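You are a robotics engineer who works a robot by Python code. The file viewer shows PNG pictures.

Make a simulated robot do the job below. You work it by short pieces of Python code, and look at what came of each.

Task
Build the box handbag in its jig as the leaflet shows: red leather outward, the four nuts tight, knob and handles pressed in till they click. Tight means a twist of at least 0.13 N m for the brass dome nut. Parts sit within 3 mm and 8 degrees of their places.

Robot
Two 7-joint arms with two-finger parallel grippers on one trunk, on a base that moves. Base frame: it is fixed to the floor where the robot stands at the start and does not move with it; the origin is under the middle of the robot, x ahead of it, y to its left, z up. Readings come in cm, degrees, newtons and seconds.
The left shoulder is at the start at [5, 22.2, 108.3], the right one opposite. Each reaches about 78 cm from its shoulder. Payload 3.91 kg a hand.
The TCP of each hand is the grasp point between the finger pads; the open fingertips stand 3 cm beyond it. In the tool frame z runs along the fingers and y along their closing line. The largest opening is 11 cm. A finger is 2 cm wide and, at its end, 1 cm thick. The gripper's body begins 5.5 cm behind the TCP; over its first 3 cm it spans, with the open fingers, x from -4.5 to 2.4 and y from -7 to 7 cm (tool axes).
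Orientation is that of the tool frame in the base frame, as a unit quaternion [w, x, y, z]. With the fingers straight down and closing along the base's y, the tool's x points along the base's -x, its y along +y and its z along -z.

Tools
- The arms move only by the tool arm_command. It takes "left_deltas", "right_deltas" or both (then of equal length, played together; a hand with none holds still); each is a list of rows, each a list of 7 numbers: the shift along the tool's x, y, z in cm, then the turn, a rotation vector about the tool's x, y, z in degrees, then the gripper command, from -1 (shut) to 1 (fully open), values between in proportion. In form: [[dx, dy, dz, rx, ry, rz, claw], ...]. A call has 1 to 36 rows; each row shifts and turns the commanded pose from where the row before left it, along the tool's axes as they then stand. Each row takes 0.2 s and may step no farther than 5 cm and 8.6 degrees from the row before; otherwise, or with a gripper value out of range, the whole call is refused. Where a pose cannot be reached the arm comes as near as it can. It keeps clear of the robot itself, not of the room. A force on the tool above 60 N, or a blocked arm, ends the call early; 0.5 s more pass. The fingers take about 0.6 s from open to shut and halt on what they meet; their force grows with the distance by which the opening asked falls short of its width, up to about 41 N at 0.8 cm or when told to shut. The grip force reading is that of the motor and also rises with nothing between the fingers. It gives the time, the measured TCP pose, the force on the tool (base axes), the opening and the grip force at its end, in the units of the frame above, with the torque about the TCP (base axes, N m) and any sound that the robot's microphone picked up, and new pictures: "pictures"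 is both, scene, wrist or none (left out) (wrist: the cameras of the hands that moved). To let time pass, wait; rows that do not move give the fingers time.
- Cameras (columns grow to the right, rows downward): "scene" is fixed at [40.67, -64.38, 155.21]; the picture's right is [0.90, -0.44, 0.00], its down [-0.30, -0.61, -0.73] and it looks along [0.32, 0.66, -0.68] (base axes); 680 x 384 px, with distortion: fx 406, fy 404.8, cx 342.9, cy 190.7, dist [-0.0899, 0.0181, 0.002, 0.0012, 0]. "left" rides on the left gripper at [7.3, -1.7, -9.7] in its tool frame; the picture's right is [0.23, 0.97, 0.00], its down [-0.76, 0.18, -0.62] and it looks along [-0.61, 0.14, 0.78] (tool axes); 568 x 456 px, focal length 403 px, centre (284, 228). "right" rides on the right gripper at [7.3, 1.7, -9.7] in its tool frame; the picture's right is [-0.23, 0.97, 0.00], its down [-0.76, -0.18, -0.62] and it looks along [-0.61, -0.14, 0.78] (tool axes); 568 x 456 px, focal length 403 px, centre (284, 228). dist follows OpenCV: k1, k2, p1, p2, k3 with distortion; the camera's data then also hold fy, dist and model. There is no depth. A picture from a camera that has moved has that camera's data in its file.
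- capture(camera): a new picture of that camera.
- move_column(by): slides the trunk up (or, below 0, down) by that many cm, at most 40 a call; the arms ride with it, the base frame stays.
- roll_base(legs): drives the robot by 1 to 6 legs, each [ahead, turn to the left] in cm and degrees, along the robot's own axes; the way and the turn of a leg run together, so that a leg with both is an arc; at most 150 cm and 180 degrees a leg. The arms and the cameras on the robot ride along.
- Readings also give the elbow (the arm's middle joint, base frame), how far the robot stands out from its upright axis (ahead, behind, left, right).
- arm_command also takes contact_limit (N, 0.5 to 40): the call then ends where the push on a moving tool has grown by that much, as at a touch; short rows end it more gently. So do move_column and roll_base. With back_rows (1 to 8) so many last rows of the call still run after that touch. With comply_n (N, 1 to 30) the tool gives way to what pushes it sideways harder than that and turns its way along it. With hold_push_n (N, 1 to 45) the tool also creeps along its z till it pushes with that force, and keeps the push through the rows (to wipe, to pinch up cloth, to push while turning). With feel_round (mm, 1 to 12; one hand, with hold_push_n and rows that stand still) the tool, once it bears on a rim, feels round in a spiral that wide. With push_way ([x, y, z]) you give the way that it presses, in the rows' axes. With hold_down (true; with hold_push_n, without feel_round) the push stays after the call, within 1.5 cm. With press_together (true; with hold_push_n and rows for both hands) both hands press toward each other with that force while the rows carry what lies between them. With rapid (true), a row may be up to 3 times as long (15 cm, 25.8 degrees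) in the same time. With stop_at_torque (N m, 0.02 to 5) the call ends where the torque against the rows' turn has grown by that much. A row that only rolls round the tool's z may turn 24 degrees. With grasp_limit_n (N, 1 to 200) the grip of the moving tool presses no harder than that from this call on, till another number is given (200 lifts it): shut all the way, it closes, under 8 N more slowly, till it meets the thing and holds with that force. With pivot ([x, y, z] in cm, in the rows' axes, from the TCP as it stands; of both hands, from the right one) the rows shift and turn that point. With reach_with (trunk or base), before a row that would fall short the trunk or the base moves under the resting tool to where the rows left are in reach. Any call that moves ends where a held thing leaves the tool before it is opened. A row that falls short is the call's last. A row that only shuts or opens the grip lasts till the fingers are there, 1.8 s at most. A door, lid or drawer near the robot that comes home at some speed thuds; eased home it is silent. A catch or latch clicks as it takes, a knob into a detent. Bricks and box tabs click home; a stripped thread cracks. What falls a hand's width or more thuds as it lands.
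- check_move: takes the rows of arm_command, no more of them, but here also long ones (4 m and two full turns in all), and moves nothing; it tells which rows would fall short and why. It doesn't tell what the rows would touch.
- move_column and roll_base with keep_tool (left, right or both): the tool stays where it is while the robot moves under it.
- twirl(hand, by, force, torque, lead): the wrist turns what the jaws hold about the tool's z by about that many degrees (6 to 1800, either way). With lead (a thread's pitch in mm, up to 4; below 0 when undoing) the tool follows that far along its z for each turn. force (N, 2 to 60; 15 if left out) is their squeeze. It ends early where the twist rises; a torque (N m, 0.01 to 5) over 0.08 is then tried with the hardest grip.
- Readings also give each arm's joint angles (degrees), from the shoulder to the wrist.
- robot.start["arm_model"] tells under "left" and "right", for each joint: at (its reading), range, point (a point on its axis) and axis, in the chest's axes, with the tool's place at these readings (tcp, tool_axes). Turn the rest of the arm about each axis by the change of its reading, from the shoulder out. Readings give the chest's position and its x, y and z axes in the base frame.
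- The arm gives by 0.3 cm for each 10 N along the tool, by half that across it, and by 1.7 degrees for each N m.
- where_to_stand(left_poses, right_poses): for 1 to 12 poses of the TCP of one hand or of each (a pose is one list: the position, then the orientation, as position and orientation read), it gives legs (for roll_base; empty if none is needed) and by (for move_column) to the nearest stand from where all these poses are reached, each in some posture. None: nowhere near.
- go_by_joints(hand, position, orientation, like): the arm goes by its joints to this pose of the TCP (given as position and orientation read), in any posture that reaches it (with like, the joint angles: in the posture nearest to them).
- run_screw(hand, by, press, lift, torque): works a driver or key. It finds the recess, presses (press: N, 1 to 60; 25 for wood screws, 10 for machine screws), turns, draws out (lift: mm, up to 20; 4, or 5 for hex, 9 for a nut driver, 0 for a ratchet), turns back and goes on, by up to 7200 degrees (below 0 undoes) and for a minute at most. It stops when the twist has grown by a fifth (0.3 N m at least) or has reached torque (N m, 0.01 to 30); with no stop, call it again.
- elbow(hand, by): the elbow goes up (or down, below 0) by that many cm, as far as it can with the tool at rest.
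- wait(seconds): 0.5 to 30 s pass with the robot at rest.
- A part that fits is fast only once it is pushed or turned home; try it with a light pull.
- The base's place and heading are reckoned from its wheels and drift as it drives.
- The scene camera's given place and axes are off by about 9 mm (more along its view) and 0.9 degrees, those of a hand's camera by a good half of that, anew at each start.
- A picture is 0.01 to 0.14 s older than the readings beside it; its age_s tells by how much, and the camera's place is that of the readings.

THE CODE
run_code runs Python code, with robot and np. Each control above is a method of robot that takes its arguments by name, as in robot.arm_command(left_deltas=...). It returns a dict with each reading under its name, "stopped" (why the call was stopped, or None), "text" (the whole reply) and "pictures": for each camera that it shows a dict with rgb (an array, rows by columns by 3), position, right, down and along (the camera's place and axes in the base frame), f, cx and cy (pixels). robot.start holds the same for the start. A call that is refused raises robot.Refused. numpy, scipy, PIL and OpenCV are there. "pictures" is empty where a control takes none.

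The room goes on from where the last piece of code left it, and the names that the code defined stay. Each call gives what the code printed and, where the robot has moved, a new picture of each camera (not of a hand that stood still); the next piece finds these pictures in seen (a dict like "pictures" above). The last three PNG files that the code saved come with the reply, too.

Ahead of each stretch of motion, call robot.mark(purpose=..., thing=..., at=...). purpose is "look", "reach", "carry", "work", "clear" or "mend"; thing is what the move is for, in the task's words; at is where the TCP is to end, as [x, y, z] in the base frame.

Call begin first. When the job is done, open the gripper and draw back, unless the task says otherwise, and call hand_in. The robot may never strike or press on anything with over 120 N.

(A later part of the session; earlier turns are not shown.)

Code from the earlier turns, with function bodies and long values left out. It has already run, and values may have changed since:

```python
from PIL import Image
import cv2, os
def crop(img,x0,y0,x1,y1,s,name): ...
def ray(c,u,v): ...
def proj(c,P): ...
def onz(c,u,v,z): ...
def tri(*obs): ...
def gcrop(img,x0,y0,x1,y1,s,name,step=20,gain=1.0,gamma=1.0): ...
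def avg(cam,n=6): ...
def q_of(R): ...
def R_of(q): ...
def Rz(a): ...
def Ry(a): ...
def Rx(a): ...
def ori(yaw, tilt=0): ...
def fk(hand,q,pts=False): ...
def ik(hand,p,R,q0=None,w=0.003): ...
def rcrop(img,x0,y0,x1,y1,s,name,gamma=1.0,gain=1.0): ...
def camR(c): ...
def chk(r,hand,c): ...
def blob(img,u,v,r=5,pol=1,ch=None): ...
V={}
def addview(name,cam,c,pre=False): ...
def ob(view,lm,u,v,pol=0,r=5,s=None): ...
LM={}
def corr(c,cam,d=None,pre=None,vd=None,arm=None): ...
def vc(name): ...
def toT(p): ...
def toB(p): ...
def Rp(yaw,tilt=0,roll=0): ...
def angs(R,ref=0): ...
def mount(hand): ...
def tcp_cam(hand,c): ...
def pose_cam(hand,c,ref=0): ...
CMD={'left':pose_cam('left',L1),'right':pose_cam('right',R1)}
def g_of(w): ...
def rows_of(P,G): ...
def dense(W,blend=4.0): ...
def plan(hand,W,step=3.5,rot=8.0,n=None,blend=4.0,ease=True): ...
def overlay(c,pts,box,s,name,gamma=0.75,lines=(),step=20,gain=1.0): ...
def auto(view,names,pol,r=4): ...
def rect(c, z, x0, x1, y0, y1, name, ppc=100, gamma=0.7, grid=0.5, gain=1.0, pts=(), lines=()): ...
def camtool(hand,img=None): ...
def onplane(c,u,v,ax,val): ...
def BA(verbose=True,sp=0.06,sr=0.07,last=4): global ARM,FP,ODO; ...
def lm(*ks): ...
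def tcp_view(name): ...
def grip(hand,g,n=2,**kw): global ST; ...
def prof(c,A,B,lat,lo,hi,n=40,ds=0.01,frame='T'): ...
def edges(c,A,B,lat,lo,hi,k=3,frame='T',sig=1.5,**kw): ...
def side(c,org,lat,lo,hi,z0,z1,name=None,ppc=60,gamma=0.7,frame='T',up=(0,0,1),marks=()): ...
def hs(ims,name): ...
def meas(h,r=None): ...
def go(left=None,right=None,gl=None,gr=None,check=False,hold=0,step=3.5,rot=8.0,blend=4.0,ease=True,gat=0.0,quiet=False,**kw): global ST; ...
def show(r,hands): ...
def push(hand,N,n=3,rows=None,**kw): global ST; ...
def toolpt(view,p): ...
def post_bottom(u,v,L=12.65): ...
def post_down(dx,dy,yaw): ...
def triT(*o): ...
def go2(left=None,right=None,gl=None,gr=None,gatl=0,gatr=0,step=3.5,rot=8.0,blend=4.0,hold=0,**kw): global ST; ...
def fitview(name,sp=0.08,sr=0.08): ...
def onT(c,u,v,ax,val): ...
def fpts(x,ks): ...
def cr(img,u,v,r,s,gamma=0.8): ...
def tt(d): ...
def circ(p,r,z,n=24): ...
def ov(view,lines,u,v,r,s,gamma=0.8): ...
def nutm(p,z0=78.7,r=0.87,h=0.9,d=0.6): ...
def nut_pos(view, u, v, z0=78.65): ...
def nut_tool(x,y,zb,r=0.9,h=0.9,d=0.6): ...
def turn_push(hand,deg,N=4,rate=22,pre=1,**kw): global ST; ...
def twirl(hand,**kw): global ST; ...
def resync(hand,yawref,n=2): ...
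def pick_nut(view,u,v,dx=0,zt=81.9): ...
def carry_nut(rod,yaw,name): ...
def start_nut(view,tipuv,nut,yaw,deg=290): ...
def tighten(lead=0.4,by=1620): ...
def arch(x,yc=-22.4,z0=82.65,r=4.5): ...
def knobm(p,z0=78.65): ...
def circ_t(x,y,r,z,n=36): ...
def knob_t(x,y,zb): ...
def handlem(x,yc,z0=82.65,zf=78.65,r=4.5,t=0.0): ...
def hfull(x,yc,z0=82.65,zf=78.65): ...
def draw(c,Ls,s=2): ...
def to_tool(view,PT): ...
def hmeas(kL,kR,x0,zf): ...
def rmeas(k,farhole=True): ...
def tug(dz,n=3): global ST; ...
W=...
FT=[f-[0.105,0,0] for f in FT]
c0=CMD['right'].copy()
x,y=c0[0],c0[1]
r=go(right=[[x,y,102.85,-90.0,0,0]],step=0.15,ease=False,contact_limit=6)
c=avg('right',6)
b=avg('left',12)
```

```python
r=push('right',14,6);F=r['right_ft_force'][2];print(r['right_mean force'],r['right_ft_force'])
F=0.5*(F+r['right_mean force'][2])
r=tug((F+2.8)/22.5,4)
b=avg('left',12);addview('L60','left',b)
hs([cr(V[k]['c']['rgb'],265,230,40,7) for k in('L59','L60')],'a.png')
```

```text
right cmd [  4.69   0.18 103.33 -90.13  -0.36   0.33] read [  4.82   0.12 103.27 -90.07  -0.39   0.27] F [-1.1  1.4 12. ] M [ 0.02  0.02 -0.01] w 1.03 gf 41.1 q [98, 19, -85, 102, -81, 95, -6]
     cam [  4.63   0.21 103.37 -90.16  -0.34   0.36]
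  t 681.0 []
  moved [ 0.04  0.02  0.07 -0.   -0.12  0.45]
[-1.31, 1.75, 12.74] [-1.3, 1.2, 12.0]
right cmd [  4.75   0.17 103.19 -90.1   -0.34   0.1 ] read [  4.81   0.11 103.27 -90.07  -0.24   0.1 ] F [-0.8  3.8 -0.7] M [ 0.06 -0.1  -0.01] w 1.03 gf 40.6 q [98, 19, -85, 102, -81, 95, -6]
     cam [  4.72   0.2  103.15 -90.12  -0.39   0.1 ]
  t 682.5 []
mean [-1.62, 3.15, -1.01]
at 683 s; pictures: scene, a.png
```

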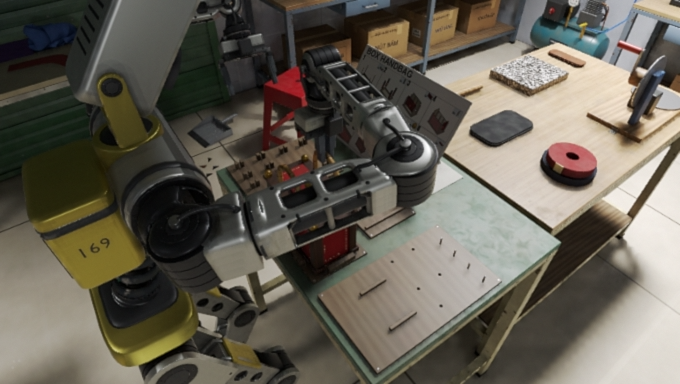

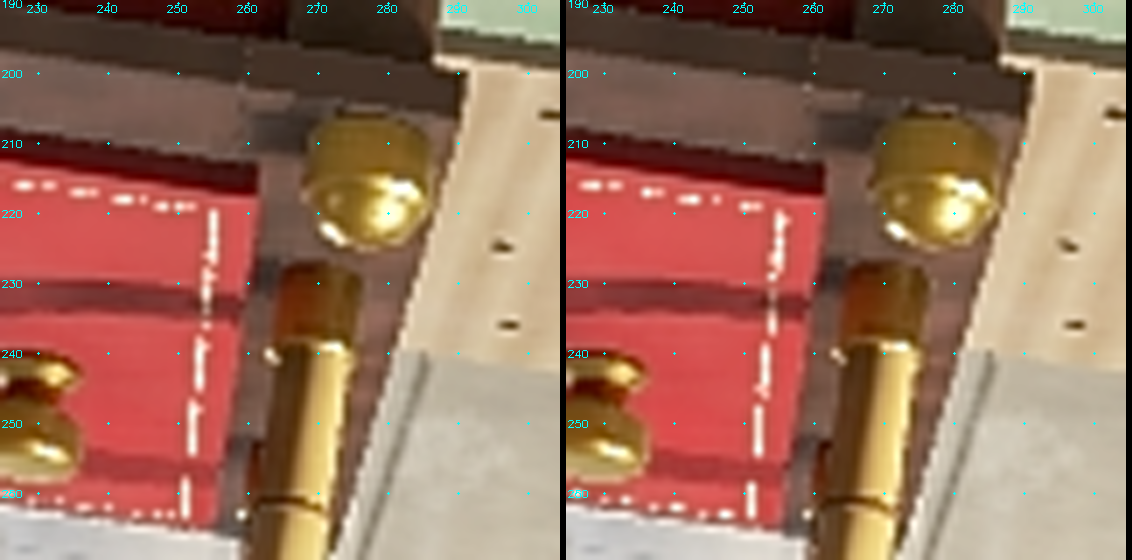

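```python
c0=CMD['right'].copy()
robot.mark(purpose='clear',thing='second handle',at=toB([12,-30,110]).round(1).tolist())
r=grip('right',g_of(3.6),2);CMD['right']=meas('right');c0=CMD['right'].copy()
W=[[c0[0],c0[1],109,-90,0,0],[12,-30,110,-90,0,0]]
P=go(right=W,check=True,blend=[2.5])
r=go(right=W,blend=[2.5],gr=1.0,gat=0.3)
b=avg('left',12);addview('L61','left',b);gcrop(b['rgb'],150,50,330,320,5,'a.png',step=20,gamma=0.75)
s=avg('scene',12);gcrop(s['rgb'],240,130,390,290,7,'b.png',step=20,gamma=0.7)
c=avg('right',4);addview('R77','right',c)
```

```text
right cmd [  4.75   0.17 103.19 -90.1   -0.34   0.1 ] read [  4.82   0.03 103.39 -90.07   0.08  -0.09] F [0.4 0.  0.2] M [-0.02 -0.01  0.01] w 3.65 gf 0.0 q [98, 18, -86, 101, -81, 96, -6]
     cam [  4.69  -0.15 103.26 -90.25   0.19  -0.19]
  t 683.3 []
rows 12 every row is in reach
right cmd [ 12. -30. 110. -90.   0.   0.] read [ 12.31 -29.79 110.07 -89.66  -0.56   0.12] F [ 0.1  0.5 -0.2] M [ 0.02 -0.02 -0.01] w 11.03 gf 0.0 q [105, 56, -84, 90, -81, 108, -54]
     cam [ 12.23 -29.74 110.   -89.59  -0.51   0.02]
  t 686.1 []
at 686 s; pictures: scene, right, a.png, b.png
```

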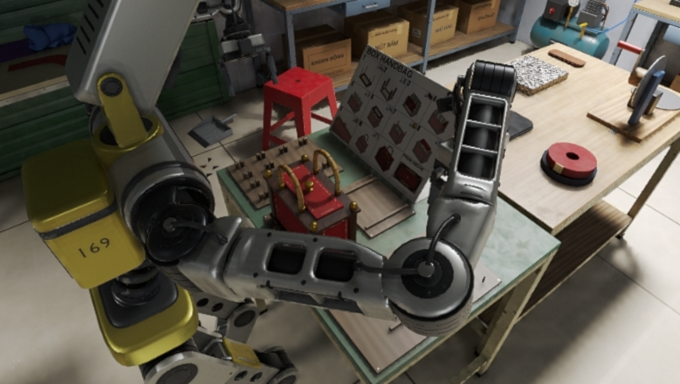

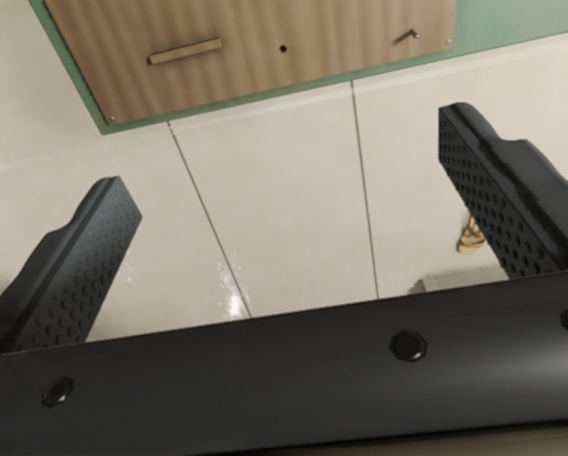

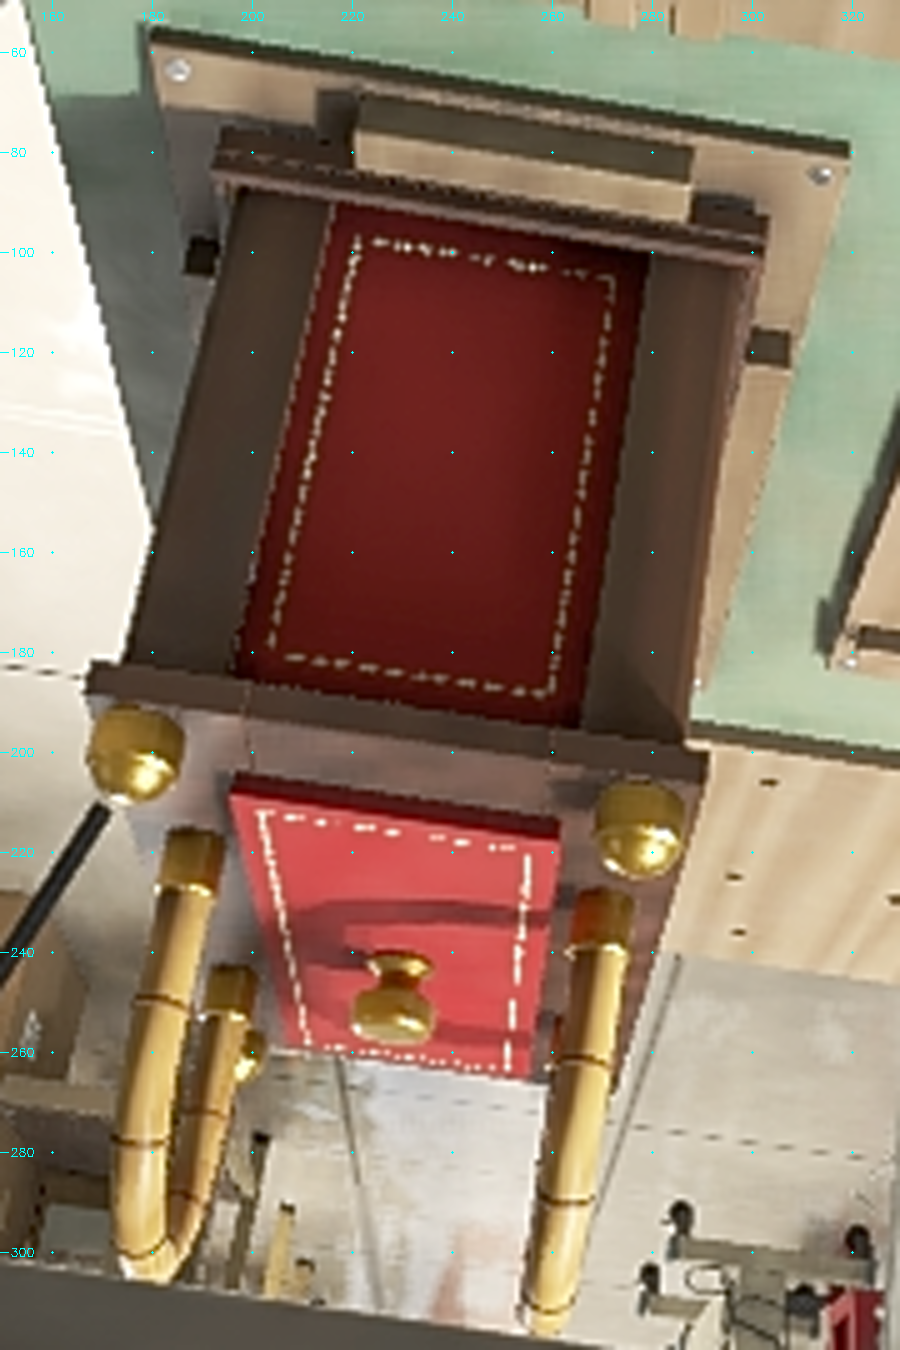

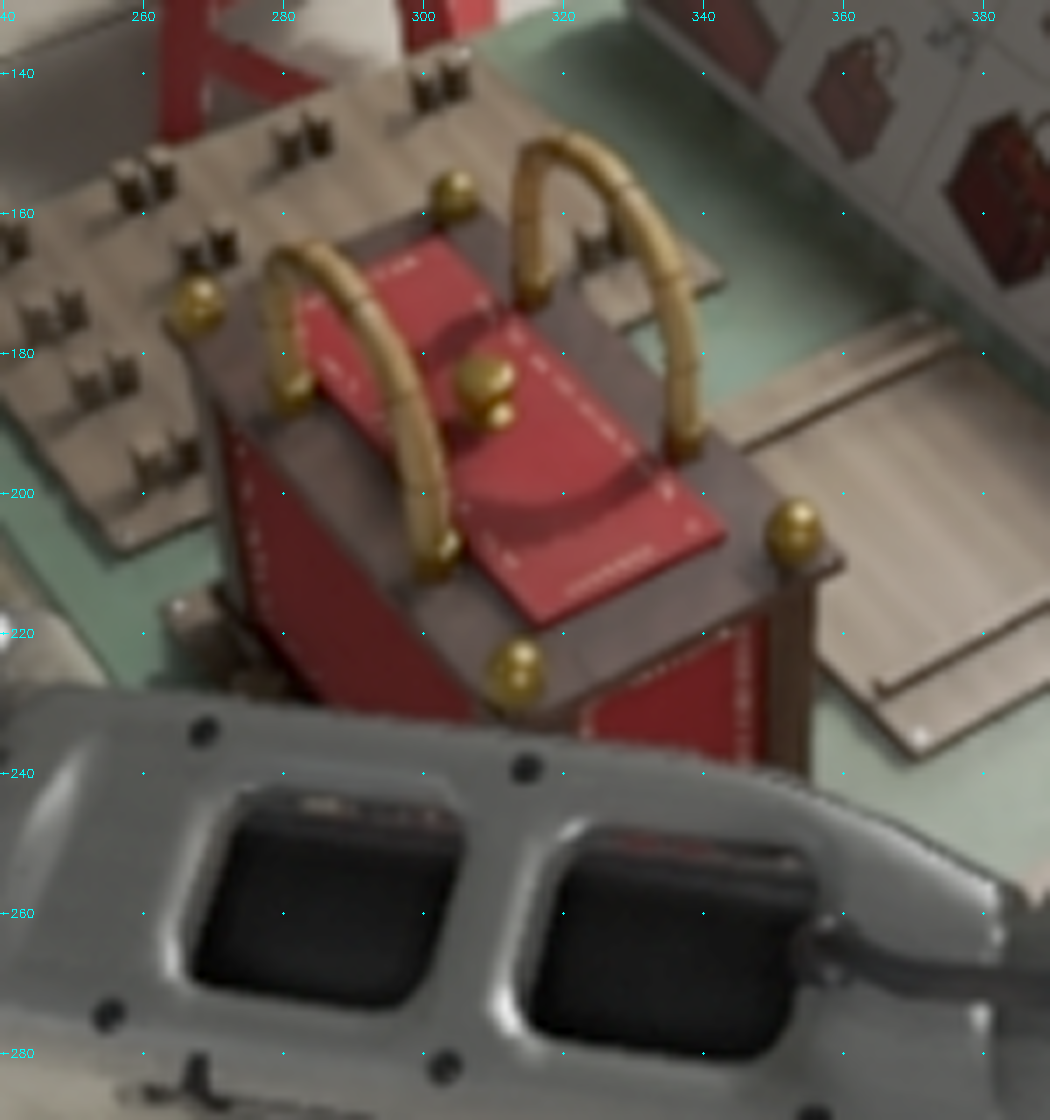

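```python
for k in ['R74','R75','R76']:
    c=vc(k);names=[n for n in ['jFR','tFL','sFR'] if (proj(c,LM[n])[0]<[560,290]).all() and (proj(c,LM[n])[0]>8).all()]
    auto(k,names,1,r=5)
    print(k,[(n,(np.array(V[k]['obs'][n][:2])-proj(c,LM[n])[0]).round(1).tolist(),(toT(onz(c,*V[k]['obs'][n][:2],LM[n][2]))-toT(LM[n])).round(2).tolist()) for n in names])
    fitview(k,0.15,0.15);c=vc(k)
    print('  near',[edges(c,[-6.1,y,92.8],[-6.1,y+1.2,92.8],[1,0,0],-0.3,0.3,k=1) for y in(2,-3.5,-8.8)],'end',edges(c,[1.0,-10.95,92.8],[1.8,-10.95,92.8],[0,1,0],-0.4,0.4,k=1))
auto('L61',['jNL','jFL','jFR'],1,r=4);fitview('L61',0.15,0.15);c=vc('L61')
print('left end top',edges(c,[-2,11.3,92.8],[2,11.3,92.8],[0,1,0],-0.8,0.8,k=1))
rect(c,79.7,-8,8,8,15,'a.png',ppc=60,grid=0.5)
```

```text
R74 [('jFR', [-1.0, -0.1], [-0.09, 0.03, 0.0]), ('tFL', [-1.0, -0.3], [-0.1, 0.05, 0.0]), ('sFR', [-1.6, 1.2], [-0.12, -0.07, 0.0])]
R74 vd [ 0.062  0.044  0.067 -0.008 -0.005  0.031] rms 0.42 []
  near [[(0.01, -15.5)], [(0.04, -16.8)], [(0.06, -15.2)]] end [(-0.07, -5.2)]
R75 [('jFR', [-0.2, 0.2], [-0.03, -0.02, 0.0]), ('tFL', [-0.2, 0.0], [-0.02, 0.0, 0.0]), ('sFR', [-0.9, 1.4], [-0.05, -0.11, 0.0])]
R75 vd [0.017 0.065 0.061 0.008 0.023 0.012] rms 0.39 []
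  near [[(0.03, -15.7)], [(0.06, -16.8)], [(0.07, -15.7)]] end [(-0.08, -5.4)]
R76 [('jFR', [-1.0, -0.7], [-0.08, 0.09, 0.0]), ('tFL', [-0.6, -0.8], [-0.06, 0.1, 0.0]), ('sFR', [-1.0, 0.5], [-0.08, -0.03, 0.0])]
R76 vd [ 0.064 -0.007  0.036 -0.043  0.023  0.044] rms 0.44 []
  near [[(0.02, -15.2)], [(0.04, -16.6)], [(0.05, -15.6)]] end [(-0.05, -5.2)]
L61 vd [-0.025 -0.014  0.004 -0.011 -0.14  -0.014] rms 0.32 []
left end top [(-0.25, -2.9)]
at 686 s; pictures: a.png
```

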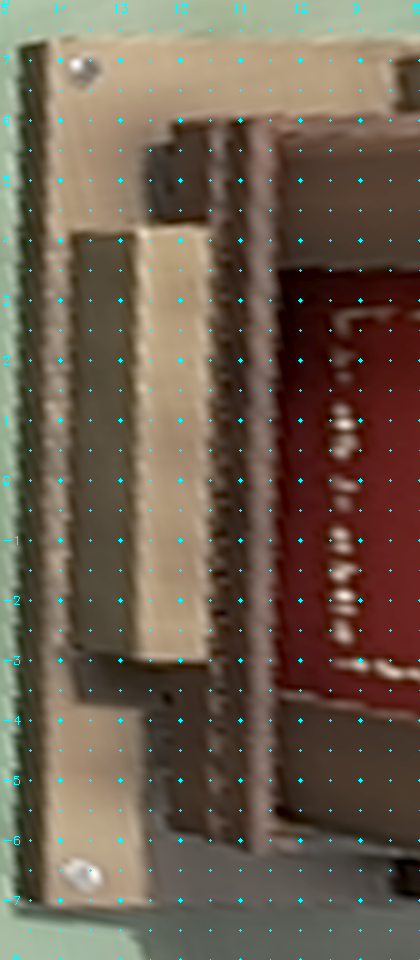

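```python
def shift(k1,k2,box):
    x0,y0,x1,y1=box
    a=V[k1]['c']['rgb'][y0:y1,x0:x1].astype(np.float32).mean(2);b=V[k2]['c']['rgb'][y0:y1,x0:x1].astype(np.float32).mean(2)
    w=np.eye(2,3,dtype=np.float32)
    try: cc,w=cv2.findTransformECC(a,b,w,cv2.MOTION_TRANSLATION,(3,200,1e-6),None,3)
    except Exception as e: return None
    return w[:,2].round(2).tolist(),round(cc,2)
boxes=dict(screwNL=(178,56,194,72),screwFL=(306,77,322,93),stitch_low=(214,92,280,115),stitch_top=(198,172,266,194),cornerN=(160,176,180,190),rack=(260,35,305,60))
for k in ['L40','L44','L47','L50','L56','L61']:
    print(k,{n:shift('L32',k,bx) for n,bx in boxes.items()})
print({k:toT(LM[k]).round(2).tolist() for k in LM if k.startswith(('rod','bot'))})
hs([cr(V[k]['c']['rgb'],285,95,30,9) for k in('L32','L61')],'a.png')
for k in ['R75','R76']:
    c=vc(k);u,v=proj(c,toB([-5,-9.75,93.4]))[0]
    Image.fromarray(ov(k,nutm([-4.95,-9.73],92.82,0.9),u,v,25,12)).save('b.png' if k=='R75' else 'c.png')
```

```text
L40 {'screwNL': ([-0.25999999046325684, 0.07999999821186066], 0.99), 'screwFL': ([-0.5899999737739563, -0.009999999776482582], 0.95), 'stitch_low': ([-1.2300000190734863, -0.5], 0.87), 'stitch_top': ([-0.9700000286102295, -0.33000001311302185], 0.91), 'cornerN': ([-0.2199999988079071, -0.10000000149011612], 0.99), 'rack': ([-0.12999999523162842, 0.10999999940395355], 0.99)}
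L44 {'screwNL': ([-0.30000001192092896, -0.009999999776482582], 0.98), 'screwFL': ([-0.5699999928474426, -0.05000000074505806], 0.96), 'stitch_low': ([-1.2100000381469727, -0.5400000214576721], 0.91), 'stitch_top': ([-0.949999988079071, -0.3700000047683716], 0.9), 'cornerN': ([-0.1899999976158142, -0.1899999976158142], 0.98), 'rack': ([-0.15000000596046448, 0.029999999329447746], 1.0)}
L47 {'screwNL': ([0.2199999988079071, 0.05999999865889549], 0.99), 'screwFL': ([0.14000000059604645, -0.10999999940395355], 0.99), 'stitch_low': ([-0.05000000074505806, -0.2199999988079071], 0.91), 'stitch_top': ([0.12999999523162842, -0.12999999523162842], 0.95), 'cornerN': ([0.9599999785423279, 0.14000000059604645], 0.99), 'rack': ([0.33000001311302185, -0.11999999731779099], 0.98)}
L50 {'screwNL': ([0.029999999329447746, 0.20999999344348907], 0.99), 'screwFL': ([-0.44999998807907104, -0.029999999329447746], 0.95), 'stitch_low': ([-0.3799999952316284, 0.029999999329447746], 0.94), 'stitch_top': ([-0.28999999165534973, 0.05999999865889549], 0.94), 'cornerN': ([0.6600000262260437, 0.4099999964237213], 0.98), 'rack': ([0.0, 0.12999999523162842], 0.99)}
L56 {'screwNL': ([-0.30000001192092896, 0.2199999988079071], 0.99), 'screwFL': ([-0.6100000143051147, 0.05999999865889549], 0.95), 'stitch_low': ([-0.699999988079071, 0.05999999865889549], 0.95), 'stitch_top': ([-0.6000000238418579, 0.10000000149011612], 0.94), 'cornerN': ([0.3199999928474426, 0.4000000059604645], 0.98), 'rack': ([-0.17000000178813934, 0.14000000059604645], 0.99)}
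L61 {'screwNL': ([0.029999999329447746, 0.2199999988079071], 0.99), 'screwFL': ([-0.3400000035762787, 0.09000000357627869], 0.99), 'stitch_low': ([-0.33000001311302185, 0.09000000357627869], 0.94), 'stitch_top': ([-0.25, 0.09000000357627869], 0.94), 'cornerN': ([0.699999988079071, 0.41999998688697815], 0.97), 'rack': ([0.05999999865889549, 0.1599999964237213], 0.99)}
{'botFL': [4.99, 10.25, 79.72], 'botFR': [4.95, -9.73, 79.7], 'botNL': [-4.99, 10.28, 79.71], 'botNR': [-5.13, -9.69, 79.71], 'rodFL': [5.02, 10.24, 93.64], 'rodFR': [4.95, -9.71, 93.66], 'rodNL': [-4.97, 10.24, 93.66], 'rodNR': [-5.12, -9.69, 93.66]}
at 686 s; pictures: a.png, b.png, c.png
```

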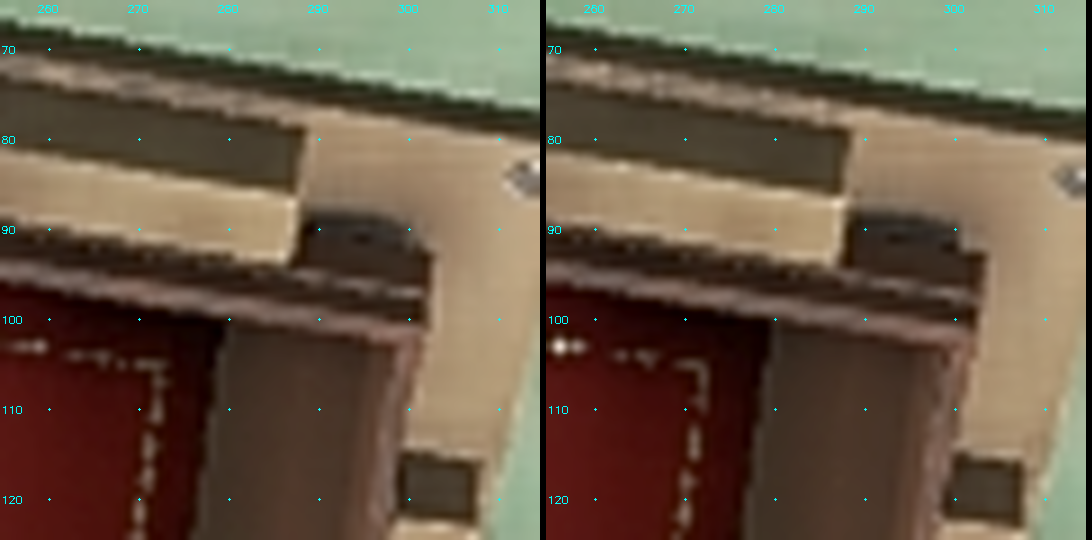

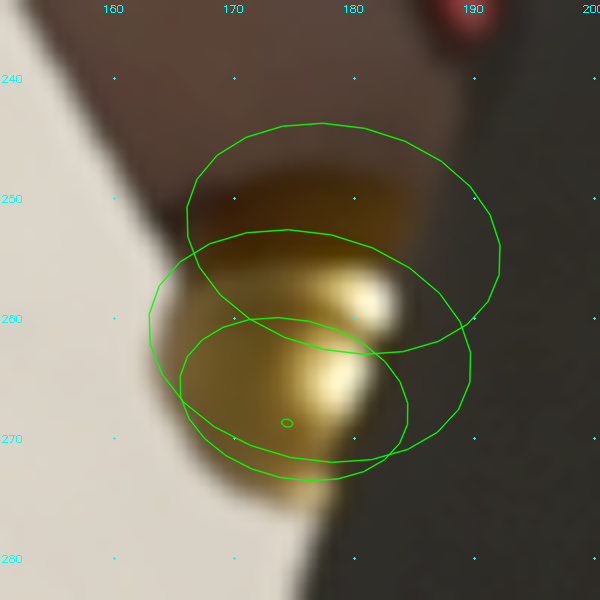

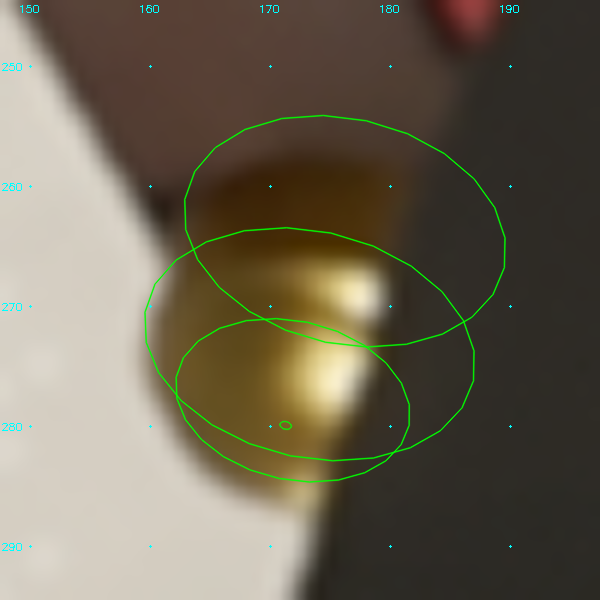

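Request:
hand_in()

```text
Handed in.
```

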